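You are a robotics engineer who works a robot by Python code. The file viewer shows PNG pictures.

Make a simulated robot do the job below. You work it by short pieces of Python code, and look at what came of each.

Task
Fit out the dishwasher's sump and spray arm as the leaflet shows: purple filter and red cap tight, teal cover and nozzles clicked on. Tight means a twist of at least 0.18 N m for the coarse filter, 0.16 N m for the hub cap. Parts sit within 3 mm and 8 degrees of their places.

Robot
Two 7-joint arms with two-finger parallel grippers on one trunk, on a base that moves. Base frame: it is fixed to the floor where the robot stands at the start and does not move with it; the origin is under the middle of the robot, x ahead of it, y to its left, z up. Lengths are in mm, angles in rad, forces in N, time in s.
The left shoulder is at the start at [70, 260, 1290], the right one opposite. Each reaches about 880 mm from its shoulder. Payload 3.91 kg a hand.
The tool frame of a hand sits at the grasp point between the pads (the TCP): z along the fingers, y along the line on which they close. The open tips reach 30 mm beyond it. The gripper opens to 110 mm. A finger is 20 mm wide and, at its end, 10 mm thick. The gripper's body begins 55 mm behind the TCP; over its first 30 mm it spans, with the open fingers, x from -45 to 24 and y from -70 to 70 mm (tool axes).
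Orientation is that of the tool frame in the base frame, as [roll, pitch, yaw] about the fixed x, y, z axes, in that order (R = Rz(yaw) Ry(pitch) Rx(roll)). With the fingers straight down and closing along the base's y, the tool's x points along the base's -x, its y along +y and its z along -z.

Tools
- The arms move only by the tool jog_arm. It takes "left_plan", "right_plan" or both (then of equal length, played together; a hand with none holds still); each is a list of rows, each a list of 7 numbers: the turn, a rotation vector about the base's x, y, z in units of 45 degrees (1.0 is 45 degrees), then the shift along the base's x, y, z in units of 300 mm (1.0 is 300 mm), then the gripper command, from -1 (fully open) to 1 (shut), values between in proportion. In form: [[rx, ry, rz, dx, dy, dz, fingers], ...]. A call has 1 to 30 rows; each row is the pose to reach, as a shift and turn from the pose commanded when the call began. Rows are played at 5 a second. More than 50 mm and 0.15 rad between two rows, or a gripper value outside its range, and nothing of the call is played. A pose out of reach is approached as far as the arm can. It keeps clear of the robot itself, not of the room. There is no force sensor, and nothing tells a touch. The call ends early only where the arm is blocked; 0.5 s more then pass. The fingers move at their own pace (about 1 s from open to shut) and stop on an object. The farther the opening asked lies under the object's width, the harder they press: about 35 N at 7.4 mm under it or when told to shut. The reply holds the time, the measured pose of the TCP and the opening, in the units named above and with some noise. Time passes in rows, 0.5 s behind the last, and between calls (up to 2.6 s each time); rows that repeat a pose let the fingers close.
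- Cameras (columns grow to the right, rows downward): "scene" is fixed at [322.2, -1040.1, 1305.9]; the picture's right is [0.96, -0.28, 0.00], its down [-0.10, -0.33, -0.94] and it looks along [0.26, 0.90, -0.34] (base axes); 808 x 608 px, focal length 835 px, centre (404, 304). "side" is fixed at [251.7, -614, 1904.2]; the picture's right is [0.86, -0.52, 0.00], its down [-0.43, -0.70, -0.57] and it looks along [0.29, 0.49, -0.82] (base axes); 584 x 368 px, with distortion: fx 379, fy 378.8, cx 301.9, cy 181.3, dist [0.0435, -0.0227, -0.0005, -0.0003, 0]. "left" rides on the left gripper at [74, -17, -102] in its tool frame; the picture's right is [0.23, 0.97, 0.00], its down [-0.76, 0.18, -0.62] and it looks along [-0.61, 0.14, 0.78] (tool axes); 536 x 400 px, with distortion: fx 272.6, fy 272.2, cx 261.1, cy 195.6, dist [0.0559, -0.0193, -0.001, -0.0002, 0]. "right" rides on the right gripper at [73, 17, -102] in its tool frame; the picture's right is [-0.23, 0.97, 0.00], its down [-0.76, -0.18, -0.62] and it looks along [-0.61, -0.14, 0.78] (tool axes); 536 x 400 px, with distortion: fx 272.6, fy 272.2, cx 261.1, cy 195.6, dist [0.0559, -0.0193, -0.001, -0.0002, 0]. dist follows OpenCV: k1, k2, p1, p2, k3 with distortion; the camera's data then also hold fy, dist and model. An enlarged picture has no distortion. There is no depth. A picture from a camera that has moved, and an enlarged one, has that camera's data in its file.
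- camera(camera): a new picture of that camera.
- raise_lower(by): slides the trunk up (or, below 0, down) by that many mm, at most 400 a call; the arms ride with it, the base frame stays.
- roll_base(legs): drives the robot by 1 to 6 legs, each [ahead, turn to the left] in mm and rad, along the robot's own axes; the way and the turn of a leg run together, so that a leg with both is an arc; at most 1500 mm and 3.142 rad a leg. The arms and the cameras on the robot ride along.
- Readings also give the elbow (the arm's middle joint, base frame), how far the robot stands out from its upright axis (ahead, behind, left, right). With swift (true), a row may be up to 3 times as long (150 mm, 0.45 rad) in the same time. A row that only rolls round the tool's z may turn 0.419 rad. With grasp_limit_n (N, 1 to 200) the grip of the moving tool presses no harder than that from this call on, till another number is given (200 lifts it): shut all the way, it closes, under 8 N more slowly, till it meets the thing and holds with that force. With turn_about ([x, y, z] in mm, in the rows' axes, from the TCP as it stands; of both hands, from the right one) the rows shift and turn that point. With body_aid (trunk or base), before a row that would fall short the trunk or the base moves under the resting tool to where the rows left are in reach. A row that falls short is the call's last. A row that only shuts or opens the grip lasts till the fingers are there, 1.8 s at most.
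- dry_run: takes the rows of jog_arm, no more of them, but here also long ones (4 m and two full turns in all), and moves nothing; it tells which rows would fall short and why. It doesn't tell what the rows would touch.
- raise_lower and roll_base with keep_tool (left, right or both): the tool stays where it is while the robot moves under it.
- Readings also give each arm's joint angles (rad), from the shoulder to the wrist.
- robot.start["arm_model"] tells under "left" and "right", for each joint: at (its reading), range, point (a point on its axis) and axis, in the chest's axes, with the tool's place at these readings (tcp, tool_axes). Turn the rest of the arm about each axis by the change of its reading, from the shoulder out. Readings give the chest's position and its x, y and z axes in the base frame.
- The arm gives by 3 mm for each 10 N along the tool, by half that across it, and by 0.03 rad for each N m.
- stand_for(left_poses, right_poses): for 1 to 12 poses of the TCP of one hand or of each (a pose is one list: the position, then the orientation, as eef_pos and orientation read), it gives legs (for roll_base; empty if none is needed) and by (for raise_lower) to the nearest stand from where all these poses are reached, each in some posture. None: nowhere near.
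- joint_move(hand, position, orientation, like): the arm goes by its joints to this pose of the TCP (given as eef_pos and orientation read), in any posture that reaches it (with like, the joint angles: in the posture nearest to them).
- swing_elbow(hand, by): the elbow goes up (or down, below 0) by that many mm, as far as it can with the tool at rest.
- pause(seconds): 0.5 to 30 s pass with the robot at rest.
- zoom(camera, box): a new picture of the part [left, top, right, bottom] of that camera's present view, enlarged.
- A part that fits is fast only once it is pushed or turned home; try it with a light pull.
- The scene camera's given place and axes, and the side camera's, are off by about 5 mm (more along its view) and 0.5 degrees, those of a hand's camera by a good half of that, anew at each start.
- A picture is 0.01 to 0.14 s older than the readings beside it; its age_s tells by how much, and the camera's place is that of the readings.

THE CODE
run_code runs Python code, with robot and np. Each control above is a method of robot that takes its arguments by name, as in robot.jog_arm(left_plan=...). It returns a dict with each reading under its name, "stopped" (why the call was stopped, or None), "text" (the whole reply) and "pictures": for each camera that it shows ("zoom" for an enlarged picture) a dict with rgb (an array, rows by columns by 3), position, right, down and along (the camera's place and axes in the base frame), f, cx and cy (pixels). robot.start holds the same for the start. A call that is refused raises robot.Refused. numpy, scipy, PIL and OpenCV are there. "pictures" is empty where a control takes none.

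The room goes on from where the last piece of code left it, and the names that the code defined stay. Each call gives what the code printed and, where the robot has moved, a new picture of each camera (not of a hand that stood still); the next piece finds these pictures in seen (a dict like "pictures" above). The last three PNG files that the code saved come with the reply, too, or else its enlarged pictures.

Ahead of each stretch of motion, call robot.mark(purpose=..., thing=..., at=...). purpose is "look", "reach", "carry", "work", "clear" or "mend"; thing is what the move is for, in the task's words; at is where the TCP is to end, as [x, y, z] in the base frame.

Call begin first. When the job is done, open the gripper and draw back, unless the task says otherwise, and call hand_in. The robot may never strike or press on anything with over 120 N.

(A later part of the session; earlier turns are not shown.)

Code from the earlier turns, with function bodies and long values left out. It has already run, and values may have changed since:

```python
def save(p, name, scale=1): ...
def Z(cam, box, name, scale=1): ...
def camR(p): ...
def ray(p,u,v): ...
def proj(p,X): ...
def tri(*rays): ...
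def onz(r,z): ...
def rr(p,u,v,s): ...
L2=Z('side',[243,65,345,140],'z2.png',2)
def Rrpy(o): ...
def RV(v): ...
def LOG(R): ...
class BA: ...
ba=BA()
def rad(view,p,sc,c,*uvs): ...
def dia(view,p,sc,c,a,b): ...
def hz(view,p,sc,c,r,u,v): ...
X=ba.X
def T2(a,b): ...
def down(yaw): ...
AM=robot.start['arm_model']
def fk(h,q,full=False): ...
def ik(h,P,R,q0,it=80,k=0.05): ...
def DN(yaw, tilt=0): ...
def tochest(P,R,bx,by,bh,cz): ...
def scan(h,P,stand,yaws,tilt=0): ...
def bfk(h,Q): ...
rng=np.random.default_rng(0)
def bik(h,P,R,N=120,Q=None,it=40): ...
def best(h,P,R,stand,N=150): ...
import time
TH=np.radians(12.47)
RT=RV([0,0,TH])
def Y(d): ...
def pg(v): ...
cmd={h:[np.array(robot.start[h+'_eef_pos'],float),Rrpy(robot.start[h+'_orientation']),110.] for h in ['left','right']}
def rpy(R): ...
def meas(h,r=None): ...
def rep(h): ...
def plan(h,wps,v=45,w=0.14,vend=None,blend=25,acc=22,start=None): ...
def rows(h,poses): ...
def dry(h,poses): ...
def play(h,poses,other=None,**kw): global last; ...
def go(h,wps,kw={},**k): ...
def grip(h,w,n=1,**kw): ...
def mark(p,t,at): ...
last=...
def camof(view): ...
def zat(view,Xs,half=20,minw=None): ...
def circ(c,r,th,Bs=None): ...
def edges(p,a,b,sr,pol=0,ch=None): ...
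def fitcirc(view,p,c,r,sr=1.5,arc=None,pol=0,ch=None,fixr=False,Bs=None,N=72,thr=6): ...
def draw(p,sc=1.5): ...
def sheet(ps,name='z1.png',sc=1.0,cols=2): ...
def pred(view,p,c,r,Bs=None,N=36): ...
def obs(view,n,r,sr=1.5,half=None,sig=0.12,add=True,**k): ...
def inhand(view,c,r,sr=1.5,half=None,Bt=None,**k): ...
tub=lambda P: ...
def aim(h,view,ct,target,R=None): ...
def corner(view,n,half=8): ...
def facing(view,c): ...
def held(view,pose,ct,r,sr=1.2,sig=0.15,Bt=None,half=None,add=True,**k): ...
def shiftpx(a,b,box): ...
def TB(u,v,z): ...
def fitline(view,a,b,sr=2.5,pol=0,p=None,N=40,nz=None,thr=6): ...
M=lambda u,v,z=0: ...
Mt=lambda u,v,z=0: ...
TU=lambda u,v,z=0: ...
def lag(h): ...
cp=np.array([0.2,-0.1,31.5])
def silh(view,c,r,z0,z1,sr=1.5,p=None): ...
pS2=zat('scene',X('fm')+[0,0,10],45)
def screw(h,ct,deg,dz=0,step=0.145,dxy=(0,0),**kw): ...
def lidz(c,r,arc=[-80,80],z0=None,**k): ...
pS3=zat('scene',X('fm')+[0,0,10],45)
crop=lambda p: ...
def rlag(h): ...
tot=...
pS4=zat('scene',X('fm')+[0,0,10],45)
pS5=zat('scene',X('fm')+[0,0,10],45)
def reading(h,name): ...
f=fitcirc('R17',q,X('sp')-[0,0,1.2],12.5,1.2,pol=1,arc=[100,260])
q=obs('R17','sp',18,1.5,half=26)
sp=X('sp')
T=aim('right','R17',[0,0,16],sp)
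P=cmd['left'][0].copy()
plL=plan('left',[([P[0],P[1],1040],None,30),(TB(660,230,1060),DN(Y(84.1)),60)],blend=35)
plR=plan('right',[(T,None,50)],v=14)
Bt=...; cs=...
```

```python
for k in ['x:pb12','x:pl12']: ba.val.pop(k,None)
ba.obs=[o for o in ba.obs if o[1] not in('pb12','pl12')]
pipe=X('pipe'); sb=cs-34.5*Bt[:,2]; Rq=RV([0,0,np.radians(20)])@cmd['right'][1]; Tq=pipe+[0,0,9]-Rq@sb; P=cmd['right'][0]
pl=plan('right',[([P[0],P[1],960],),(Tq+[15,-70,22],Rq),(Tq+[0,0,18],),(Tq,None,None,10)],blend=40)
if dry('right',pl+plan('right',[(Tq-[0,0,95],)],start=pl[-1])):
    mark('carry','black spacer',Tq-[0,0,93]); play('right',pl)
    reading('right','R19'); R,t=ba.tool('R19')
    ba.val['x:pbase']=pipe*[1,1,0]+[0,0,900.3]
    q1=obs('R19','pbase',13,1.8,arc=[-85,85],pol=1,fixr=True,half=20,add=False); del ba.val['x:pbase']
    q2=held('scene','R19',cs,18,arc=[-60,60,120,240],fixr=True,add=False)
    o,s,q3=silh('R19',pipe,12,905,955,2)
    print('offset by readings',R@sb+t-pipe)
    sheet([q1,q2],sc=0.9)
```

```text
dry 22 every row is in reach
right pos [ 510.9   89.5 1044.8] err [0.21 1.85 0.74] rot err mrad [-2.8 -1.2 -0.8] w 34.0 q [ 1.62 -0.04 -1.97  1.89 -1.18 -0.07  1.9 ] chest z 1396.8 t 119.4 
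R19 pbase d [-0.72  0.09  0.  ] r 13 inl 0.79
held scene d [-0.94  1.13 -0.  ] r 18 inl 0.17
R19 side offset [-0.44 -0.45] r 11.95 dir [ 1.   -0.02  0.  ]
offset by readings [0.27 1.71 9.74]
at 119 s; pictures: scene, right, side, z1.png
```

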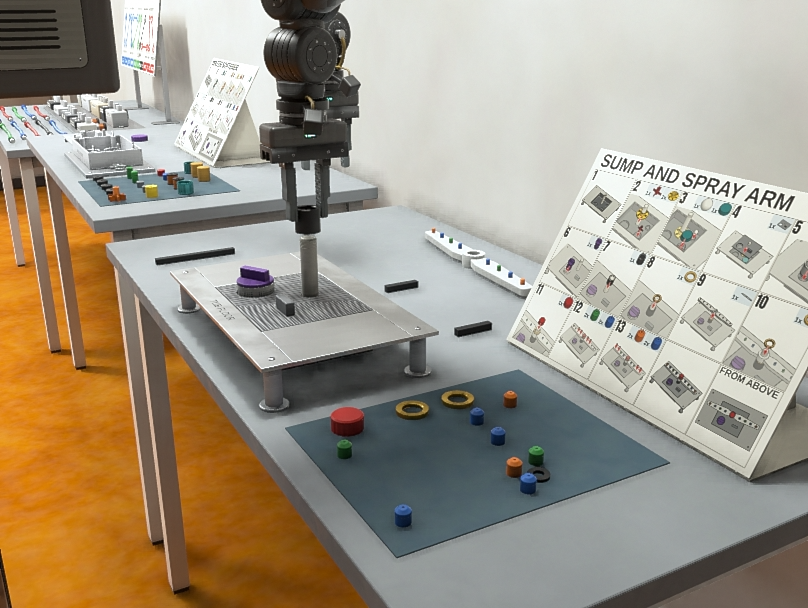

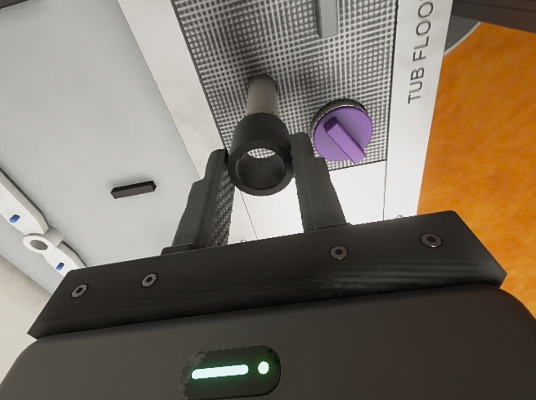

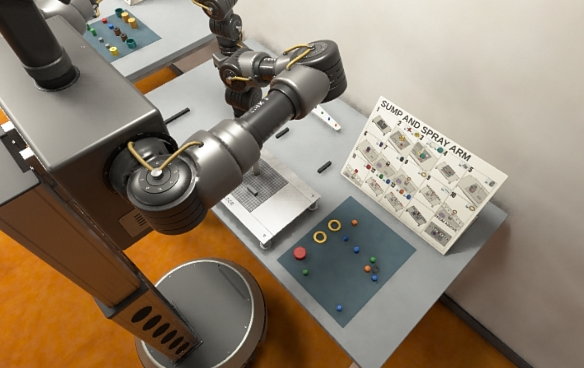

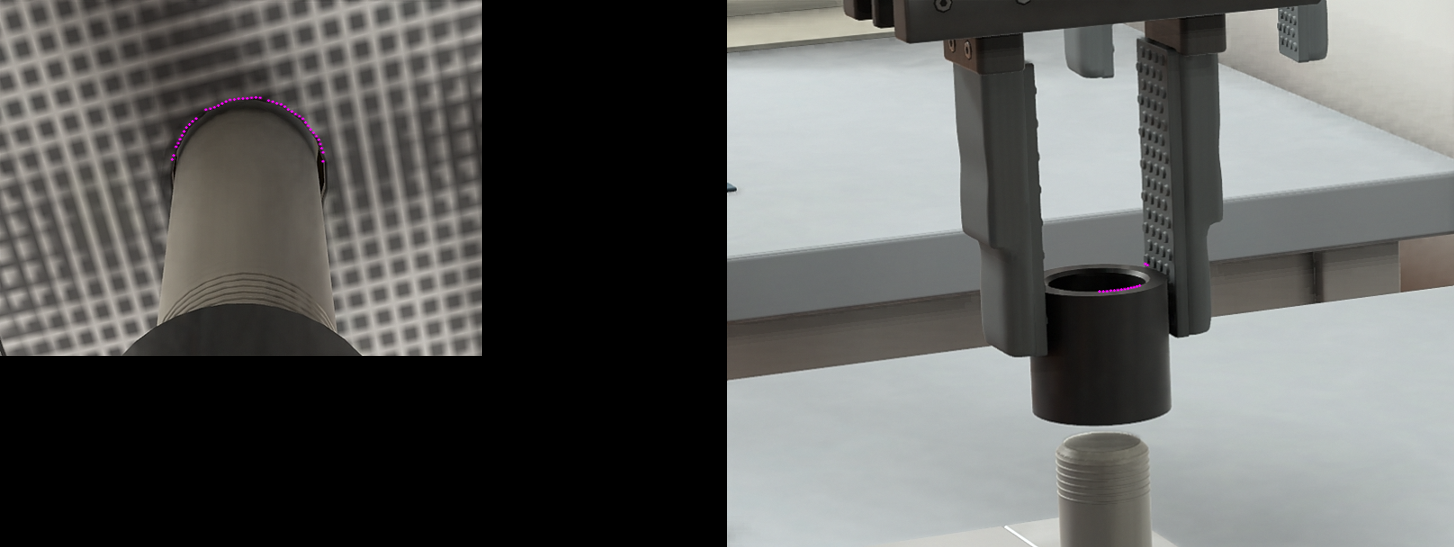

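```python
P=cmd['right'][0]+[-0.4,-1.3,0]
go('right',[(P-[0,0,5],None,None,5),(P-[0,0,20],None,None,6)],blend=1,vend=6)
if lag('right')<2.5:
    go('right',[(P-[0,0,82],None,None,20),(P-[0,0,94],None,None,5)],blend=1)
    reading('right','tmp'); R,t=ba.tool('tmp'); print('bottom',R@sb+t)
    sheet([zat('scene',pipe-[0,0,60],50)],sc=0.8)
```

```text
right pos [ 510.4   87.7 1024.8] err [0.11 1.35 0.74] rot err mrad [-0.6 -1.8  1.2] w 34.0 q [ 1.58 -0.04 -1.99  1.87 -1.17 -0.12  1.88] chest z 1396.7 t 120.6 
right pos [510.2  87.7 950.6] err [-0.09  1.35  0.54] rot err mrad [-0.6 -1.8 -0.8] w 34.0 q [ 1.43 -0.06 -2.09  1.72 -1.08 -0.21  1.76] chest z 1396.1 t 122.3 
bottom [510.6   87.44 900.49]
at 122 s; pictures: scene, right, side, z1.png
```

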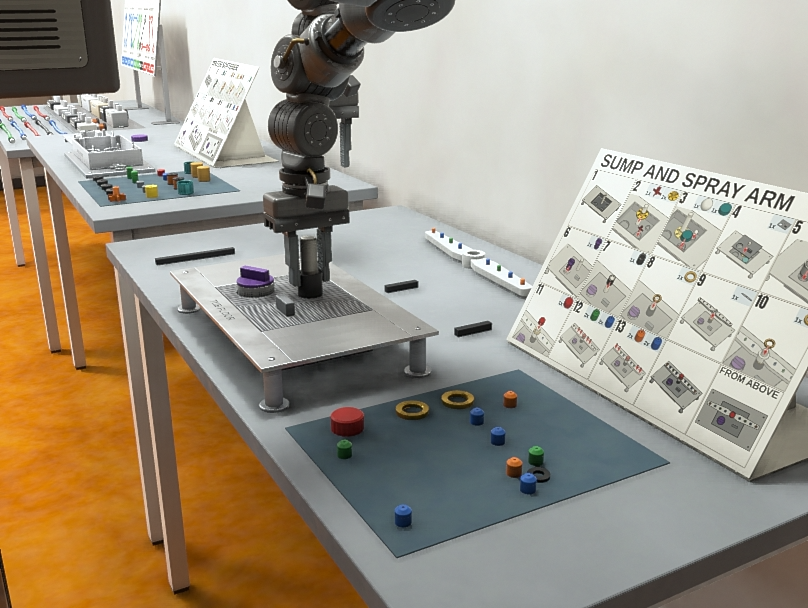

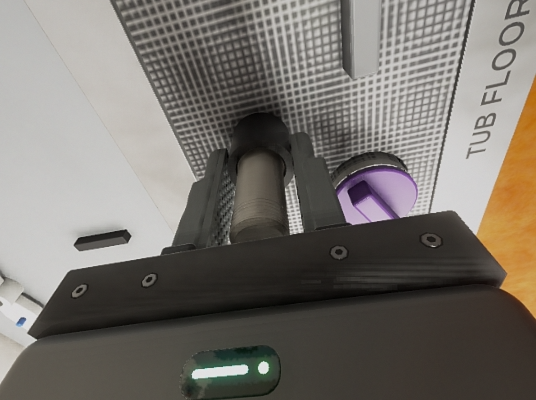

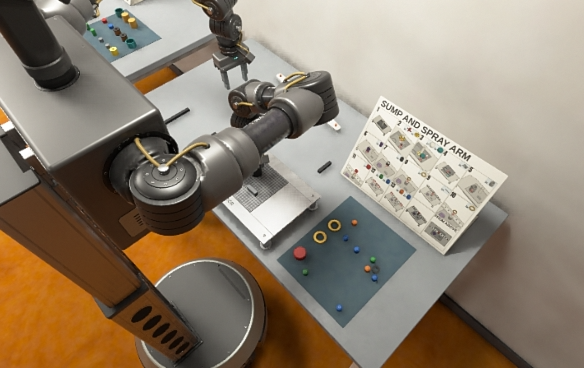

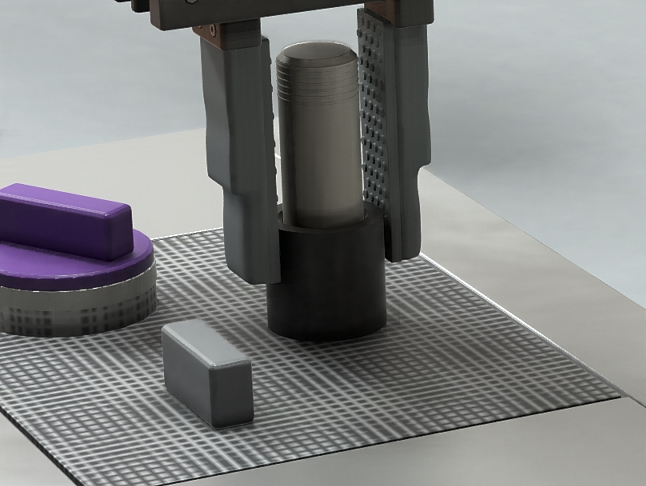

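```python
P=cmd['right'][0].copy(); mark('clear','black spacer',[P[0],P[1],1030]); grip('right',46)
w1=X('w1'); Rw=DN(Y(75))
pl=plan('right',[([P[0],P[1],1040],None,46),([w1[0]-5,w1[1]+25,985],Rw,52),([w1[0],w1[1],898],)],blend=22)
print([ (p[0].round().tolist()) for p in pl[:7]])
if dry('right',pl):
    mark('reach','brass washer',[w1[0],w1[1],871]); play('right',pl)
    reading('right','R20'); q=obs('R20','w1',19.45,2,pol=-1,half=28); obs('R20','w2',19.45,2,pol=-1,fixr=True); obs('R20','b2',1.4,2,pol=1); obs('R20','b1',1.4,2,pol=1)
    ba.solve(); ba.show('w1','R20','mat','noz')
    qs=zat('scene',X('w1')+[0,0,10],32); R,t=ba.tool('R20'); w=last['right_gripper_width']/2+.7; qs['pred']=[ba.proj('scene',qs,[R@[9.7,s*w,30]+t for s in(-1,1)])]; pred('scene',qs,X('w1')-[0,0,6],19.5)
    sheet([qs],sc=1)
```

```text
right pos [510.   87.4 950.2] err [-0.29  1.05  0.14] rot err mrad [ 0.1 -0.6  1.2] w 46.3 q [ 1.43 -0.06 -2.09  1.72 -1.08 -0.21  1.76] chest z 1396.1 t 123.1 
[[510.0, 86.0, 967.0], [510.0, 86.0, 1005.0], [513.0, 75.0, 1036.0], [523.0, 34.0, 1029.0], [534.0, -8.0, 1020.0], [545.0, -51.0, 1010.0], [556.0, -93.0, 1001.0]]
dry 12 every row is in reach
right pos [ 579.2 -192.9  897.4] err [-0.34  0.3  -0.6 ] rot err mrad [-4.  -0.4 -0. ] w 52.1 q [ 1.32  0.7  -2.14  1.86 -0.9  -0.38  1.35] chest z 1398.6 t 126.2 
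R20 w1 d [-0.13 -0.82  0.  ] r 19.41 inl 1.0
R20 w2 d [-0.5  -0.98  0.  ] r 19.45 inl 0.58
R20 b2 no fit
R20 b1 d [-0.48 -0.72  0.  ] r 1.38 inl 1.0
rms 0.46 worst [(('R0', 'teal'), np.float64(2.6)), (('pose', 'R14'), np.float64(2.3)), (('pose', 'L4'), np.float64(-2.2)), (('scene', 'ha'), np.float64(-1.9)), (('pose', 'L9'), np.float64(1.9)), (('side', 'mNR'), np.float64(1.9))]
x:w1 [ 579.54 -193.24  846.66] +- [0.21 0.33 0.37]
z:noz [857.64] +- [0.36]
z:mat [840.26] +- [0.6]
p:R20 [ 0.05  0.48  0.58  0.24 -0.54  0.39] +- [0.25 0.28 0.36 1.87 1.89 1.58]
at 126 s; pictures: scene, right, side, z1.png
```

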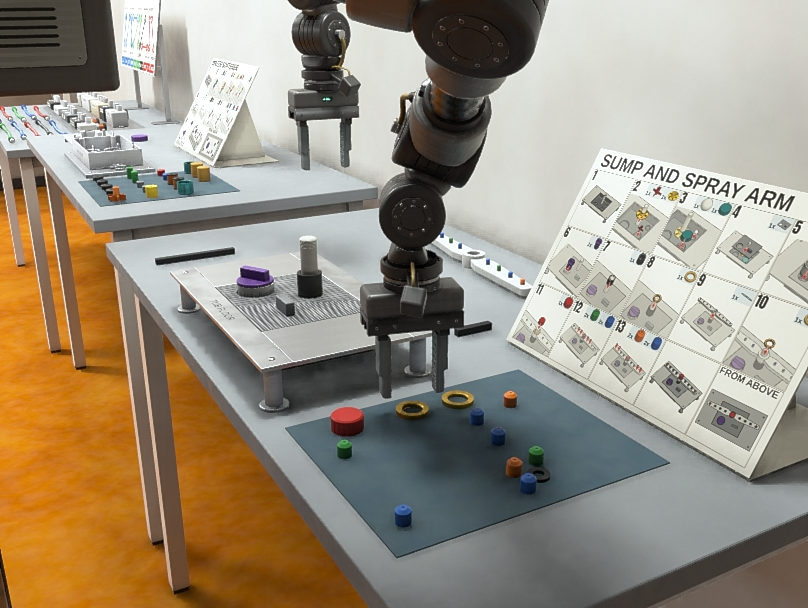

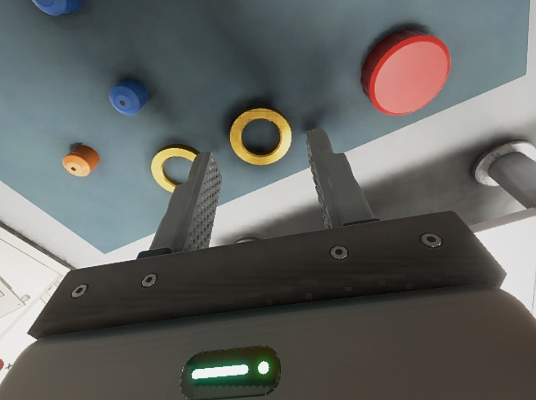

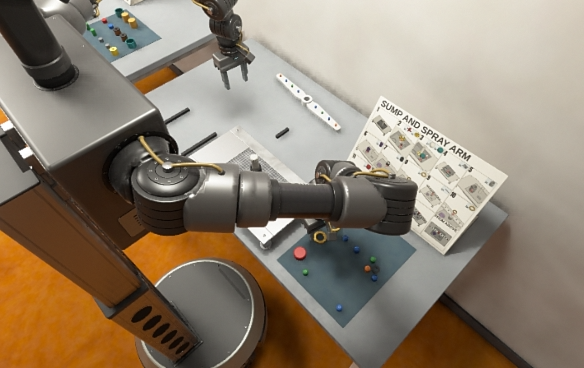

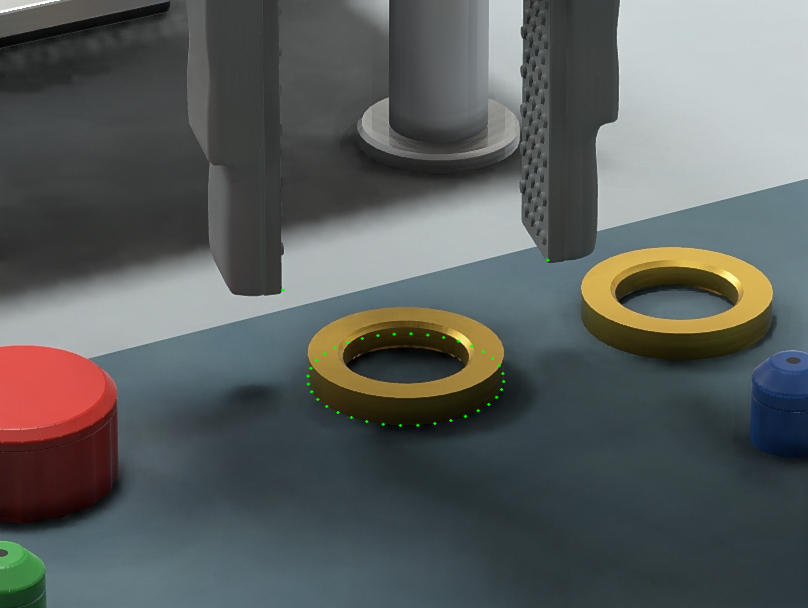

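```python
def washer_pick(view,n,name):
    w1=X(n); Eg=LOG(ba.tool(view)[0]@cmd['right'][1].T); Rg=RV(-Eg*[0.5,0.5,0])@cmd['right'][1]
    T=aim('right',view,[0,0,25.3],w1,Rg)
    go('right',[(T+[0,0,6],Rg,48),(T,None,None,5)],v=14,blend=1); grip('right',0)
    reading('right',name); R,t=ba.tool(name); ce=R.T@(w1-t); print(ce); Bt=R.T.copy()
    cw,p1=inhand(name,[ce[0],0,ce[2]],19.45,sr=1.2,pol=-1,half=26,arc=[-60,60,120,240])
    return cw,Bt,p1
def washer_over(cw,Bt,name,yaw=15):
    pipe=X('pipe'); wb=cw-6*Bt[:,2]; Rq=RV([0,0,np.radians(yaw)])@cmd['right'][1]; Tq=pipe+[0,0,8]-Rq@wb; P=cmd['right'][0]
    pl=plan('right',[([P[0],P[1],975],),(Tq+[12,-60,24],Rq),(Tq+[0,0,20],),(Tq,None,None,10)],blend=35)
    if not dry('right',pl+plan('right',[(Tq-[0,0,60],)],start=pl[-1])): return
    mark('carry','brass washer',Tq-[0,0,58]); play('right',pl)
    reading('right',name); R,t=ba.tool(name)
    c2,p2=inhand(name,cw,19.45,sr=1.2,pol=-1,half=26,arc=[-60,60,120,240])
    q2=held('scene',name,cw,19.45,pol=-1,ch=[1,0,-1],arc=[-50,50,130,230],fixr=True,add=False,half=32)
    o,s,q3=silh(name,pipe,12,940,965,2)
    f=fitcirc(name,p2,pipe,9.4,1.8,pol=-1,arc=[110,250],fixr=True); print('pipe top',None if f is None else (f['c']-pipe,f['inl']))
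    print('offset by readings',R@wb+t-pipe)
    sheet([p2,q2],sc=0.9); return wb
cw,Bt,p1=washer_pick('R20','w1','R21')
if last['right_gripper_width']>35: wb=washer_over(cw,Bt,'R22')
```

```text
right pos [ 579.4 -192.5  872.3] err [-0.42  1.47  0.32] rot err mrad [-5.9 -0.9 -0. ] w 48.1 q [ 1.26  0.68 -2.14  1.78 -0.85 -0.39  1.29] chest z 1398.6 t 127.4 
right pos [ 579.7 -192.7  872.2] err [-0.12  1.27  0.22] rot err mrad [-5.9 -0.9 -0. ] w 37.3 q [ 1.26  0.68 -2.14  1.78 -0.85 -0.39  1.29] chest z 1398.6 t 128.4 
[ 0.45  0.15 25.54]
in hand [ 0.27 -0.08 25.54] r 19.53 inl 0.95
dry 17 every row is in reach
right pos [ 510.    88.1 1024.5] err [-0.89  0.52  0.03] rot err mrad [ 0.4 -1.1 -2.8] w 37.3 q [ 1.54 -0.03 -1.96  1.85 -1.21 -0.14  1.86] chest z 1400.7 t 131.5 
in hand [ 0.13 -0.28 25.54] r 19.67 inl 0.53
held scene d [-0.38 -1.24 -0.  ] r 19.45 inl 0.58
R22 side offset [0.12 0.09] r 12.01 dir [ 1.   -0.03  0.  ]
pipe top (array([-0.59,  2.39,  0.  ]), 0.3)
offset by readings [-0.86  0.53  8.03]
at 132 s; pictures: scene, right, side, z1.png
```

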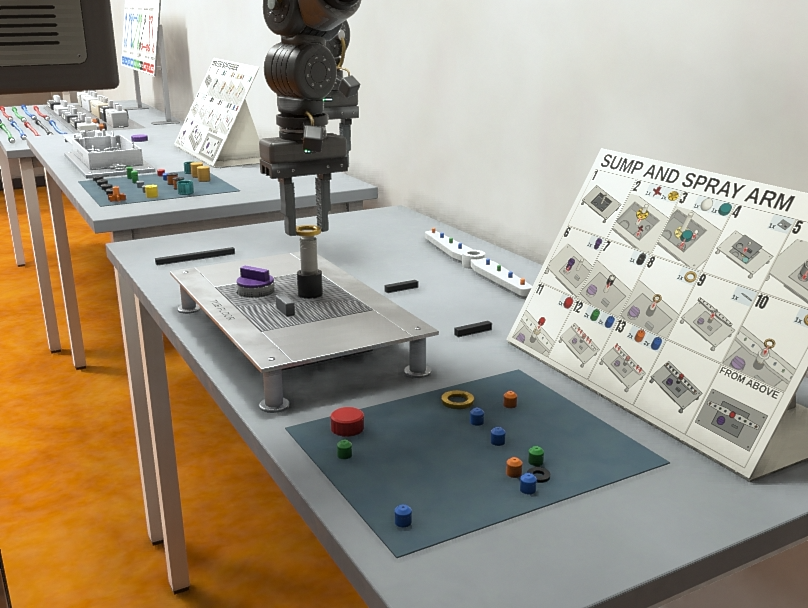

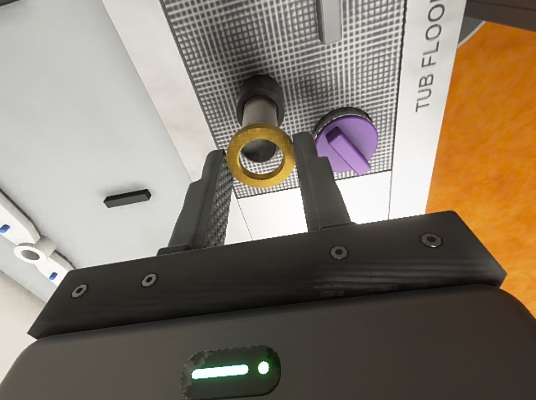

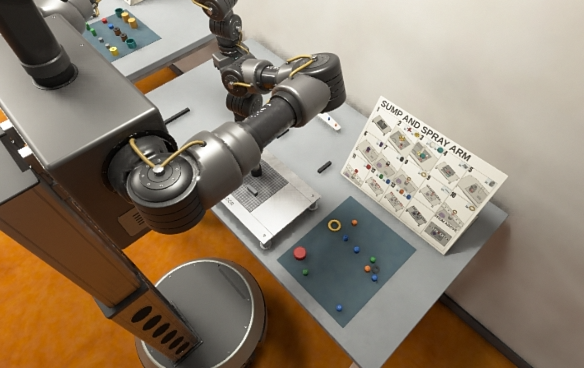

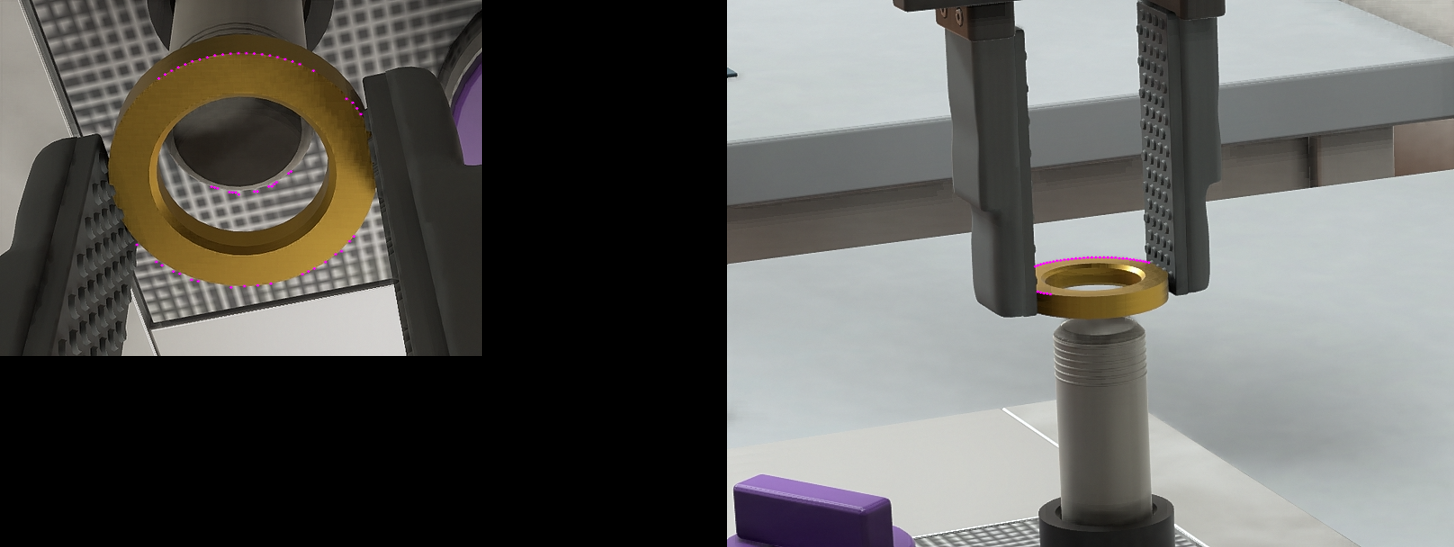

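```python
P=cmd['right'][0]+[1.0,-0.5,0]
go('right',[(P-[0,0,4],None,None,5),(P-[0,0,17],None,None,6)],blend=1,vend=6)
if lag('right')<2.5:
    go('right',[(P-[0,0,48],None,None,16),(P-[0,0,58],None,None,5)],blend=1)
    reading('right','tmp'); R,t=ba.tool('tmp'); print('bottom',R@wb+t)
    sheet([zat('scene',pipe-[0,0,45],40)],sc=0.8)
```

```text
right pos [ 511.9   87.2 1008.2] err [0.01 0.12 0.73] rot err mrad [ 0.4 -1.1 -2.8] w 37.3 q [ 1.51 -0.03 -1.97  1.82 -1.19 -0.16  1.83] chest z 1400.6 t 132.7 
right pos [510.7  88.6 965.6] err [-1.19  1.52 -0.87] rot err mrad [ 0.4 -1.1 -2.8] w 37.3 q [ 1.42 -0.04 -2.02  1.73 -1.15 -0.22  1.76] chest z 1400.3 t 134.0 
bottom [510.84  88.44 934.06]
at 134 s; pictures: scene, right, side, z1.png
```

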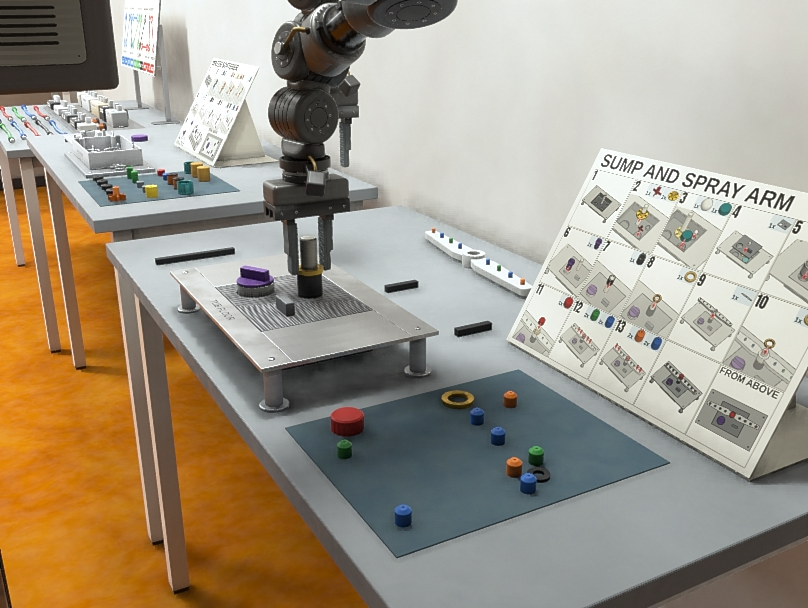

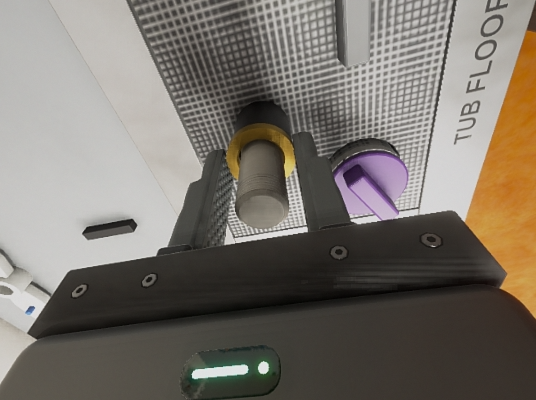

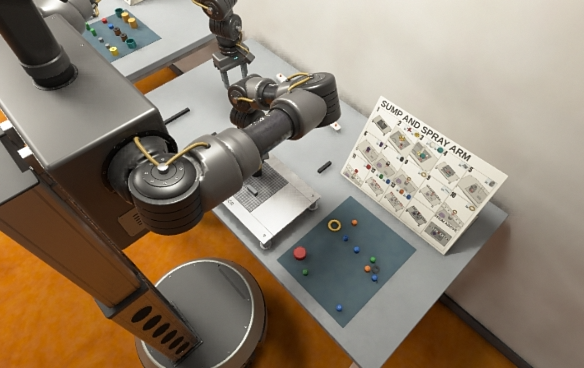

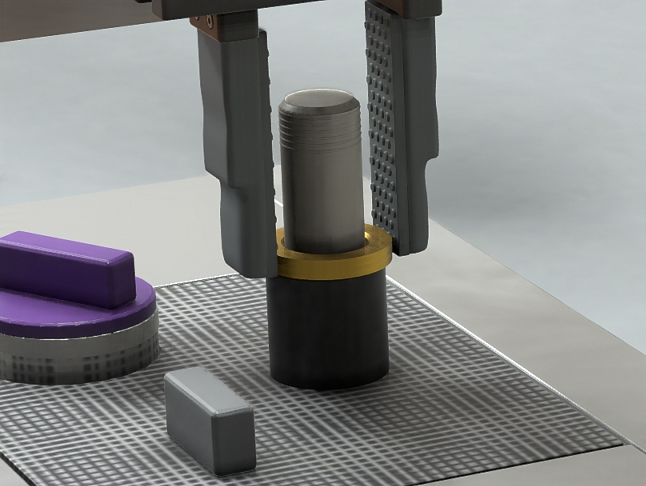

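```python
def marg(h,P,R,st,N=40):
    rg=np.array(AM[h]['range']); q=np.array([1.4,0.3,-2.0,1.7,-1.0,-0.2,0]); Q=np.clip(q+rng.normal(size=(N,7))*[0.3,0.4,0.35,0.3,0.3,0.3,1.8],rg[:,0],rg[:,1])
    Q,mg,el=bik(h,*tochest(P,R,*st),Q=Q,it=25); ok=(Q[:,2]<-1)&(Q[:,0]>0.3) if len(Q) else []
    if not np.any(ok): return -1
    return mg[ok].min(1).max()
def ST(u0,v0,hd,cz): b=RT@[u0,v0,0]; return (b[0],b[1],TH+np.radians(hd),cz)
bx,by,bh_=last['robot x, y, heading']; print(RT.T@[bx,by,0],np.degrees(bh_-TH))
hub=X('hub'); print(hub,RT.T@hub)
for u0 in [240,260,280]:
    print('pick',u0,[(cz,round(marg('left',[hub[0],hub[1],874],DN(Y(84)),ST(u0,-14,0,cz)),2),round(marg('left',[hub[0],hub[1],1030],DN(Y(84)),ST(u0,-14,0,cz)),2)) for cz in (1340,1400)])
PG=lambda v,z:np.r_[(pipe+RT@[0,v,0])[:2],z]
J=[('left',PG(0,1035),90),('left',PG(0,980),90),('right',[*X('w2')[:2],871],75),('right',[*X('red')[:2],880],90),('right',[*X('b4')[:2],875],90),('right',[*X('g2')[:2],875],90),('right',PG(0,1040),90),('right',PG(176,1035),110),('right',PG(176,990),110),('right',PG(-176,1030),90)]
t0=time.time(); res=[]
for u0 in [80,120,160]:
    for hd in [0,8,16,24]:
        for v0 in [-40,-10,30,70]:
            m=[marg(h,P,DN(Y(y)),ST(u0,v0,hd,1400)) for h,P,y in J]; res.append((min(m),min(m[2:]),u0,v0,hd,np.round(m,2)))
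for r in sorted(res,key=lambda r:-r[0])[:8]: print(r[2:])
print()
for r in sorted(res,key=lambda r:-r[1])[:8]: print(r[2:])
print(time.time()-t0)
```

```text
[123.46 -10.92   0.  ] -0.3232947432265483
[856.92 333.37 862.45] [908.69 140.47 862.45]
pick 240 [(1340, np.float64(0.0), np.float64(0.33)), (1400, -1, np.float64(0.35))]
pick 260 [(1340, np.float64(0.34), np.float64(0.35)), (1400, -1, np.float64(0.37))]
pick 280 [(1340, np.float64(0.43), np.float64(0.37)), (1400, np.float64(0.27), np.float64(0.39))]
(80, 70, 0, array([0.13, 0.13, 0.56, 0.58, 0.71, 0.57, 0.43, 0.17, 0.16, 0.4 ]))
(120, 70, 0, array([0.13, 0.12, 0.57, 0.55, 0.76, 0.62, 0.43, 0.16, 0.16, 0.33]))
(120, -40, 16, array([0.12, 0.12, 0.61, 0.35, 0.53, 0.72, 0.42, 0.18, 0.18, 0.14]))
(80, -10, 8, array([0.18, 0.18, 0.57, 0.51, 0.7 , 0.63, 0.41, 0.12, 0.12, 0.36]))
(120, -10, 8, array([0.18, 0.18, 0.58, 0.42, 0.62, 0.62, 0.44, 0.11, 0.11, 0.23]))
(160, 70, 0, array([0.11, 0.12, 0.59, 0.47, 0.79, 0.64, 0.33, 0.14, 0.14, 0.2 ]))
(80, -40, 16, array([0.11, 0.1 , 0.6 , 0.43, 0.6 , 0.68, 0.43, 0.2 , 0.2 , 0.26]))
(120, 30, 8, array([0.09, 0.09, 0.6 , 0.45, 0.71, 0.67, 0.39, 0.19, 0.2 , 0.21]))

(80, 70, 8, array([-1.  , -1.  ,  0.61,  0.58,  0.85,  0.65,  0.42,  0.3 ,  0.3 ,  0.35]))
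(80, 70, 16, array([-1.  , -1.  ,  0.66,  0.52,  0.82,  0.73,  0.32,  0.42,  0.42,  0.24]))
(80, -10, 16, array([0.03, 0.02, 0.61, 0.45, 0.66, 0.7 , 0.41, 0.27, 0.27, 0.24]))
(80, 30, 16, array([-1.  , -1.  ,  0.64,  0.47,  0.66,  0.72,  0.38,  0.35,  0.35,  0.23]))
(120, 70, 8, array([-1.  , -1.  ,  0.62,  0.49,  0.82,  0.68,  0.32,  0.28,  0.28,  0.21]))
(80, 30, 8, array([0.08, 0.08, 0.59, 0.54, 0.79, 0.63, 0.43, 0.22, 0.21, 0.35]))
(80, -40, 16, array([0.11, 0.1 , 0.6 , 0.43, 0.6 , 0.68, 0.43, 0.2 , 0.2 , 0.26]))
(120, 30, 8, array([0.09, 0.09, 0.6 , 0.45, 0.71, 0.67, 0.39, 0.19, 0.2 , 0.21]))
10.136145830154419
at 134 s; pictures: none, as the robot has not moved
```

```python
print('far edge',[RT.T@onz(ba.ray('side',L2,u,v,2),838.5) for u,v in [(552,2),(1165,420)]])
P=cmd['right'][0].copy(); Pw=TB(541,-417,1000); mark('clear','brass washer',Pw); grip('right',48)
pl=plan('right',[([P[0],P[1],1045],None,48),(Pw,DN(Y(64)),52)],blend=22)
if dry('right',pl): play('right',pl)
```

```text
far edge [array([1021.03,  355.02,  838.5 ]), array([1023.39,   -1.35,  838.5 ])]
right pos [513.6  86.5 966.2] err [ 1.71 -0.58 -0.27] rot err mrad [ 0.4 -1.1 -2.8] w 48.2 q [ 1.42 -0.04 -2.02  1.73 -1.15 -0.22  1.76] chest z 1398.9 t 134.8 
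dry 13 every row is in reach
right pos [ 616.4 -292.   999.2] err [-1.88 -1.65 -0.8 ] rot err mrad [-3.8 -2.8 -0.1] w 52.5 q [ 1.57  1.   -2.11  1.96 -1.06 -0.2   1.36] chest z 1399.3 t 137.8
at 138 s; pictures: scene, right, side
```

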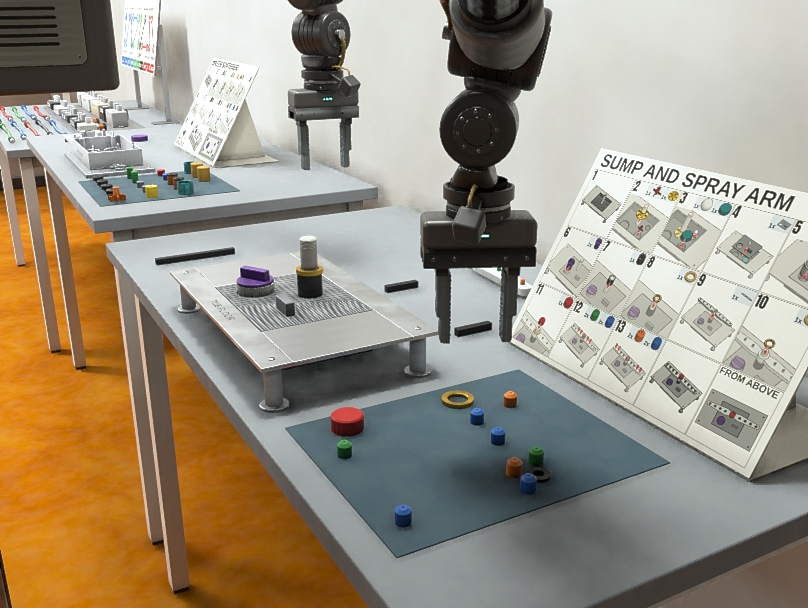

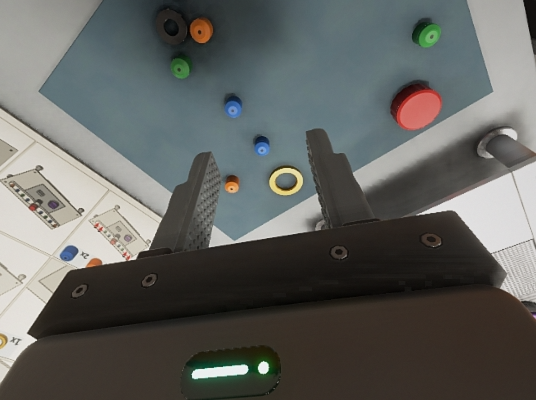

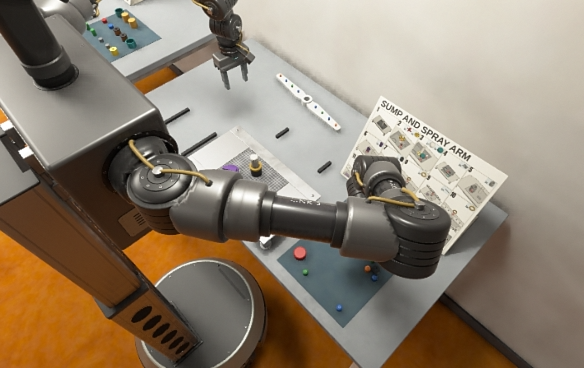

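```python
hub=X('hub'); mark('reach','spray arm',[hub[0],hub[1],876])
last=robot.roll_base(legs=[[162,0.0]]); print(last['text'][:900])
def recmd():
    for h in ['left','right']: cmd[h]=[*meas(h),cmd[h][2]]
recmd()
e=X('p0')-X('p7'); aa=np.arctan2(e[1],e[0]); print(np.degrees(aa-TH))
Ra_=DN(aa)
pl=plan('left',[([hub[0],hub[1],975],Ra_,62),([hub[0],hub[1],915],)],blend=35,v=35)
if not last['stopped'] and dry('left',pl+plan('left',[([hub[0],hub[1],874],)],start=pl[-1])):
    play('left',pl); reading('left','L13')
    q=obs('L13','hub',12.4,2.5,pol=1,half=32,add=False); q2=obs('scene','hub',12.3,1.5,pol=1,half=50,add=False)
    q['pred']=[ba.proj('L13',q,[X('p3'),X('p4')])]
    q3=zat('L13',[X('p3'),X('p4'),X('p5')],8); q3['pred']=[ba.proj('L13',q3,[X('p3'),X('p4'),X('p5')])]
    sheet([q,q3],sc=1.2)
```

```text
time: 139.9
left_eef_pos: [750.8, 403.0, 1059.0]
left_orientation: [-3.138, -0.002, -1.454]
left_gripper_width: 59.7
left_joint angles: [1.759, 0.476, -2.208, 1.7, -1.004, 0.098, -2.042]
left_elbow: [598.1, 537.4, 1444.9]
right_eef_pos: [775.1, -255.5, 1000.1]
right_orientation: [3.14, -0.002, -1.807]
right_gripper_width: 52.5
right_joint angles: [1.571, 1.0, -2.114, 1.951, -1.061, -0.192, 1.353]
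right_elbow: [691.3, -438.8, 1378.3]
trunk travel left (down, up): [-907.0, 33.0]
robot x, y, heading: [281.0, 46.9, 0.219]
stands out: [592.0, 284.0, 492.0, 644.0]
chest position: [281.7, 47.0, 1399.6]
chest axes: [[0.9768, 0.2142, 0.0004], [-0.2142, 0.9768, -0.0001], [-0.0005, 0.0, 1.0]]
84.13419198606628
dry 11 every row is in reach
left pos [856.2 333.6 915.3] err [-0.72  0.23  0.3 ] rot err mrad [ 0.  -0.4  1.5] w 61.9 q [ 1.36  0.04 -2.21  0.78 -0.95  0.27 -2.34] chest z 1399.0 t 142.2 
L13 hub d [-0.94  0.36  0.  ] r 12.24 inl 1.0
scene hub d [-0.46 -1.03  0.  ] r 12.11 inl 0.99
at 142 s; pictures: scene, right, left, side, z1.png
```

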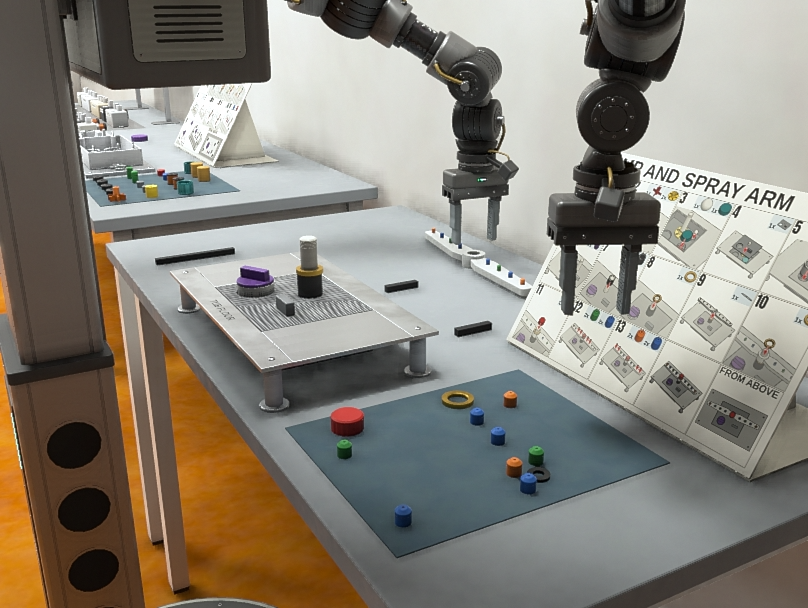

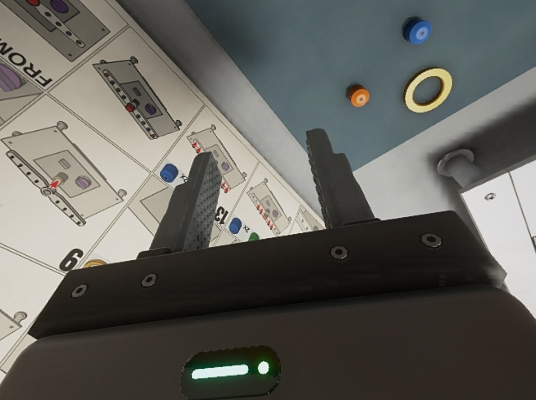

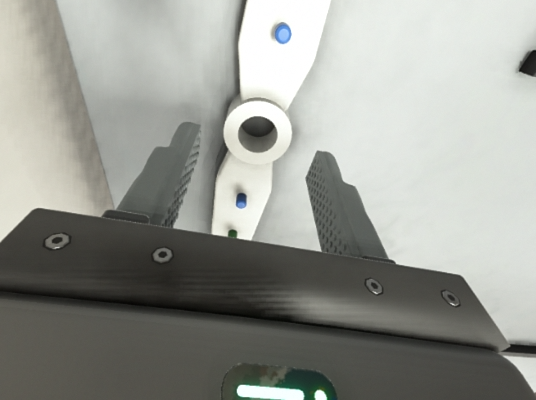

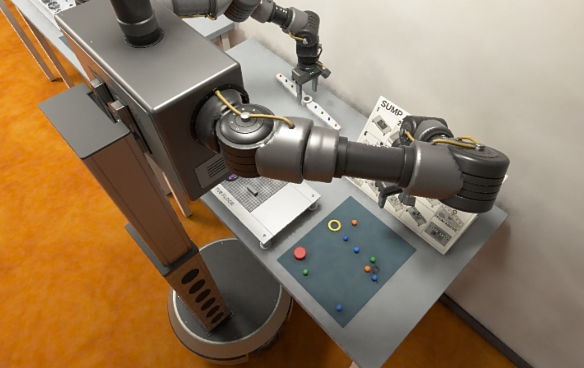

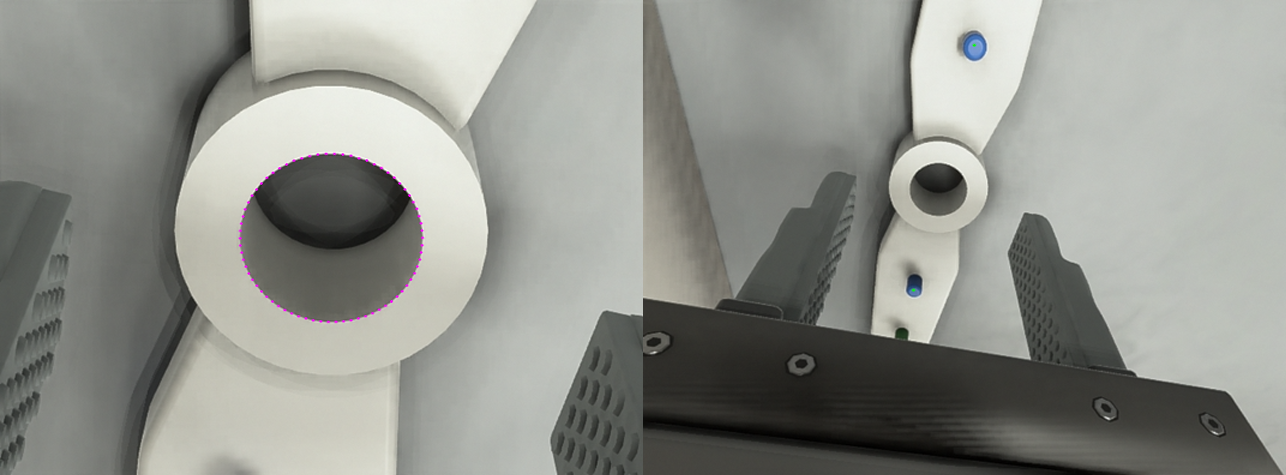

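```python
obs('L13','hub',12.25,2,pol=1,half=32); obs('scene','hub',12.2,1.5,pol=1,half=50)
ba.add('L13',q3,1.2,dict(p4=(975-643,46),p3=(914-643,291)),sig=1.2)
ba.solve(); ba.show('hub','L13','p3','p4','p0','p7'); hub=X('hub')
print([round(float((X('p%d'%i)-hub)[:2]@[np.cos(aa),np.sin(aa)]),1) for i in range(8)],[round(float((X('p%d'%i)-hub)[:2]@[-np.sin(aa),np.cos(aa)]),1) for i in range(8)])
T=aim('left','L13',[0,0,10.5],hub)
go('left',[(T,None,54)],v=14); grip('left',0)
reading('left','L14'); R,t=ba.tool('L14'); ce=R.T@(hub-t); print(ce); Bh=R.T@RV([0,0,aa-np.pi/2])
chb,p1=inhand('L14',[ce[0],0,ce[2]],12.25,sr=1.5,pol=1,half=26)
P=cmd['left'][0]; mark('carry','spray arm',[*pipe[:2],975])
pl=plan('left',[(P+[0,0,60],),(P+RT@[-50,0,165],)],v=32,acc=14,blend=40)
if dry('left',pl): play('left',pl)
reading('left','tmp'); c_,p2=inhand('tmp',chb,12.25,sr=1.5,pol=1,half=26)
sheet([p1,p2],sc=0.8)
```

```text
L13 hub d [-0.93  0.36  0.  ] r 12.24 inl 1.0
scene hub d [-0.46 -1.03  0.  ] r 12.11 inl 0.99
rms 0.46 worst [(('R0', 'teal'), np.float64(2.6)), (('pose', 'R14'), np.float64(2.3)), (('pose', 'L4'), np.float64(-2.3)), (('scene', 'ha'), np.float64(-1.9)), (('side', 'mNR'), np.float64(1.8)), (('pose', 'L9'), np.float64(1.8))]
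x:hub [856.62 333.33 862.33] +- [0.39 0.59 0.48]
x:p4 [862.88 278.38 866.15] +- [0.43 0.55 0.47]
x:p7 [876.47 159.22 866.17] +- [0.46 0.61 0.47]
x:p3 [850.02 387.29 866.15] +- [0.48 0.7  0.47]
x:p0 [836.2  506.47 866.16] +- [0.75 0.89 0.48]
p:L13 [ 0.52 -0.25 -0.35 -0.13 -0.27 -0.23] +- [0.42 0.49 0.6  1.98 1.99 1.94]
[174.3, 134.5, 94.4, 54.4, -55.3, -95.2, -135.2, -175.2] [0.4, 0.4, 0.4, 0.3, 0.1, 0.3, 0.2, 0.3]
left pos [857.1 333.4 874.1] err [0.28 0.05 1.22] rot err mrad [-2.6  5.3  0.5] w 53.9 q [ 1.25 -0.05 -2.3   0.54 -0.89  0.39 -2.39] chest z 1399.0 t 143.9 
left pos [856.7 333.2 874.1] err [-0.12 -0.15  1.22] rot err mrad [-2.6  5.3  0.5] w 40.3 q [ 1.25 -0.05 -2.3   0.55 -0.89  0.38 -2.39] chest z 1399.0 t 144.6 
[-0.16  0.   11.77]
in hand [-1.17  0.16 11.77] r 12.31 inl 1.0
dry 8 every row is in reach
left pos [ 808.7  322.2 1038.9] err [ 0.7  -0.35  1.02] rot err mrad [-0.4  3.6  0.5] w 40.3 q [ 1.61  0.26 -2.04  1.4  -1.13  0.12 -2.08] chest z 1399.0 t 146.6 
in hand [-1.1   0.13 11.77] r 12.3 inl 0.81
at 147 s; pictures: scene, left, side, z1.png
```

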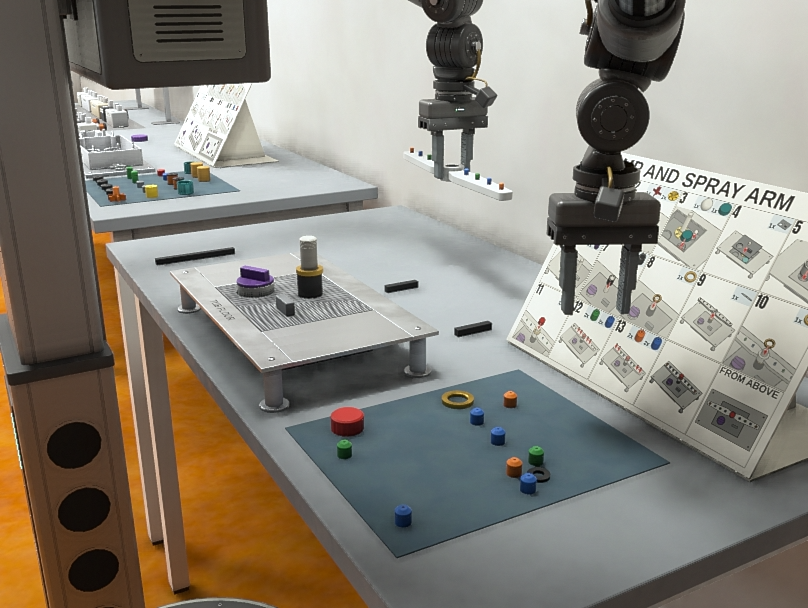

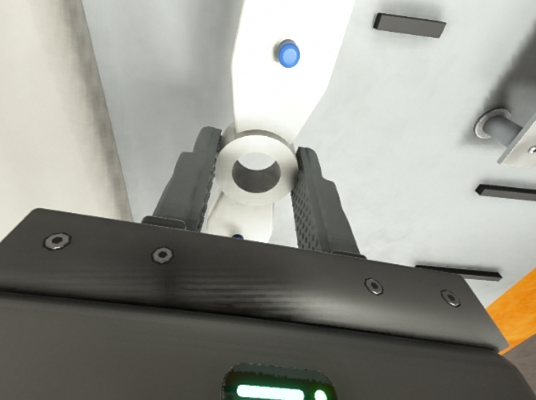

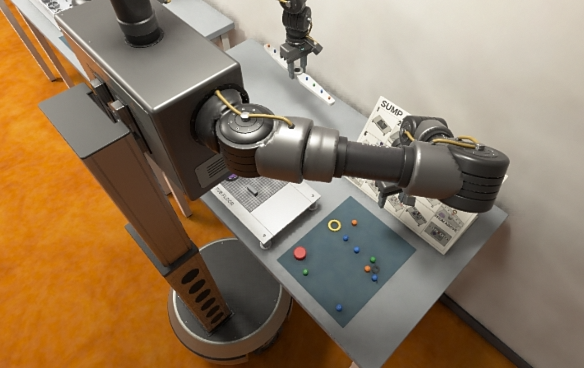

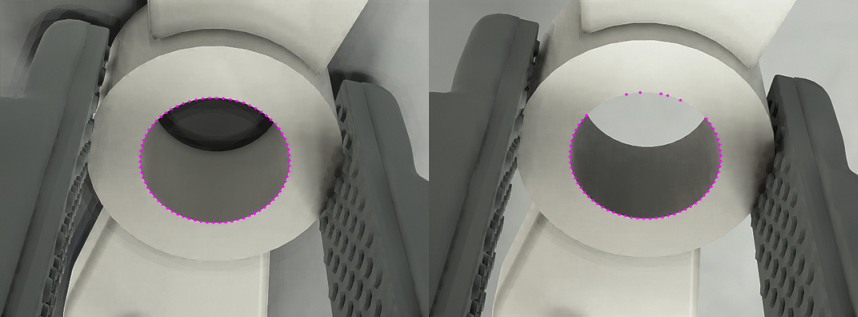

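```python
last=robot.roll_base(legs=[[-185,0.19]]); recmd(); rep('left'); rep('right')
bx,by,bh_=last['robot x, y, heading']; print(RT.T@[bx,by,0],np.degrees(bh_-TH), RT.T@cmd['right'][0])
hb=chb-24*Bh[:,2]; Rq=RT@Bh.T; Tq=pipe+[0,0,9]-Rq@hb
pl=plan('left',[(Tq+[0,0,16],Rq),(Tq,None,None,8)],v=32,acc=14,blend=14)
print(min(p[0][2] for p in pl[:-2]))
if not last['stopped'] and dry('left',pl+plan('left',[(Tq-[0,0,55],)],start=pl[-1])):
    play('left',pl); reading('left','L15'); R,t=ba.tool('L15')
    c2,p2=inhand('L15',chb,12.25,sr=1.5,pol=1,half=30); pred('L15',p2,pipe,9.4)
    q2=held('scene','L15',chb,12.2,pol=1,fixr=True,half=40)
    AP=lambda v:chb+Bh@[0.3,v,3.85]
    q3=zat('scene',[R@AP(v)+t for v in(-175,175)],8); q3['pred']=[ba.proj('scene',q3,[R@AP(v)+t for v in(-175,-135,-95,-55,55,95,135,175)])]
    print('offset by readings',R@hb+t-pipe)
    sheet([p2,q2],sc=0.9); sheet([q3],'z2.png',1.4)
```

```text
left pos [ 573.1  359.9 1038.3] err [0. 0. 0.] rot err mrad [0. 0. 0.] w 40.3 q [ 1.61  0.25 -2.04  1.4  -1.13  0.12 -2.08] chest z 1399.4 t 148.8 
right pos [ 649.4 -214.1 1000.6] err [0. 0. 0.] rot err mrad [0. 0. 0.] w 52.5 q [ 1.57  1.   -2.11  1.95 -1.06 -0.19  1.35] chest z 1399.4 t 148.8 
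[101.14 -28.92   0.  ] 10.734790702798342 [ 587.85 -349.27 1000.6 ]
1038.625215957141
dry 16 every row is in reach
left pos [ 512.4   86.9 1030.6] err [0.94 0.55 0.87] rot err mrad [ 1.   0.2 -0.4] w 40.3 q [ 1.53 -0.22 -1.91  1.56 -1.24 -0.03 -1.55] chest z 1400.0 t 151.7 
in hand [-1.1   0.15 11.77] r 12.3 inl 0.96
held scene d [-0.04  1.74 -0.  ] r 12.2 inl 1.0
offset by readings [0.93 0.58 9.87]
at 152 s; pictures: scene, right, left, side, z1.png, z2.png
```

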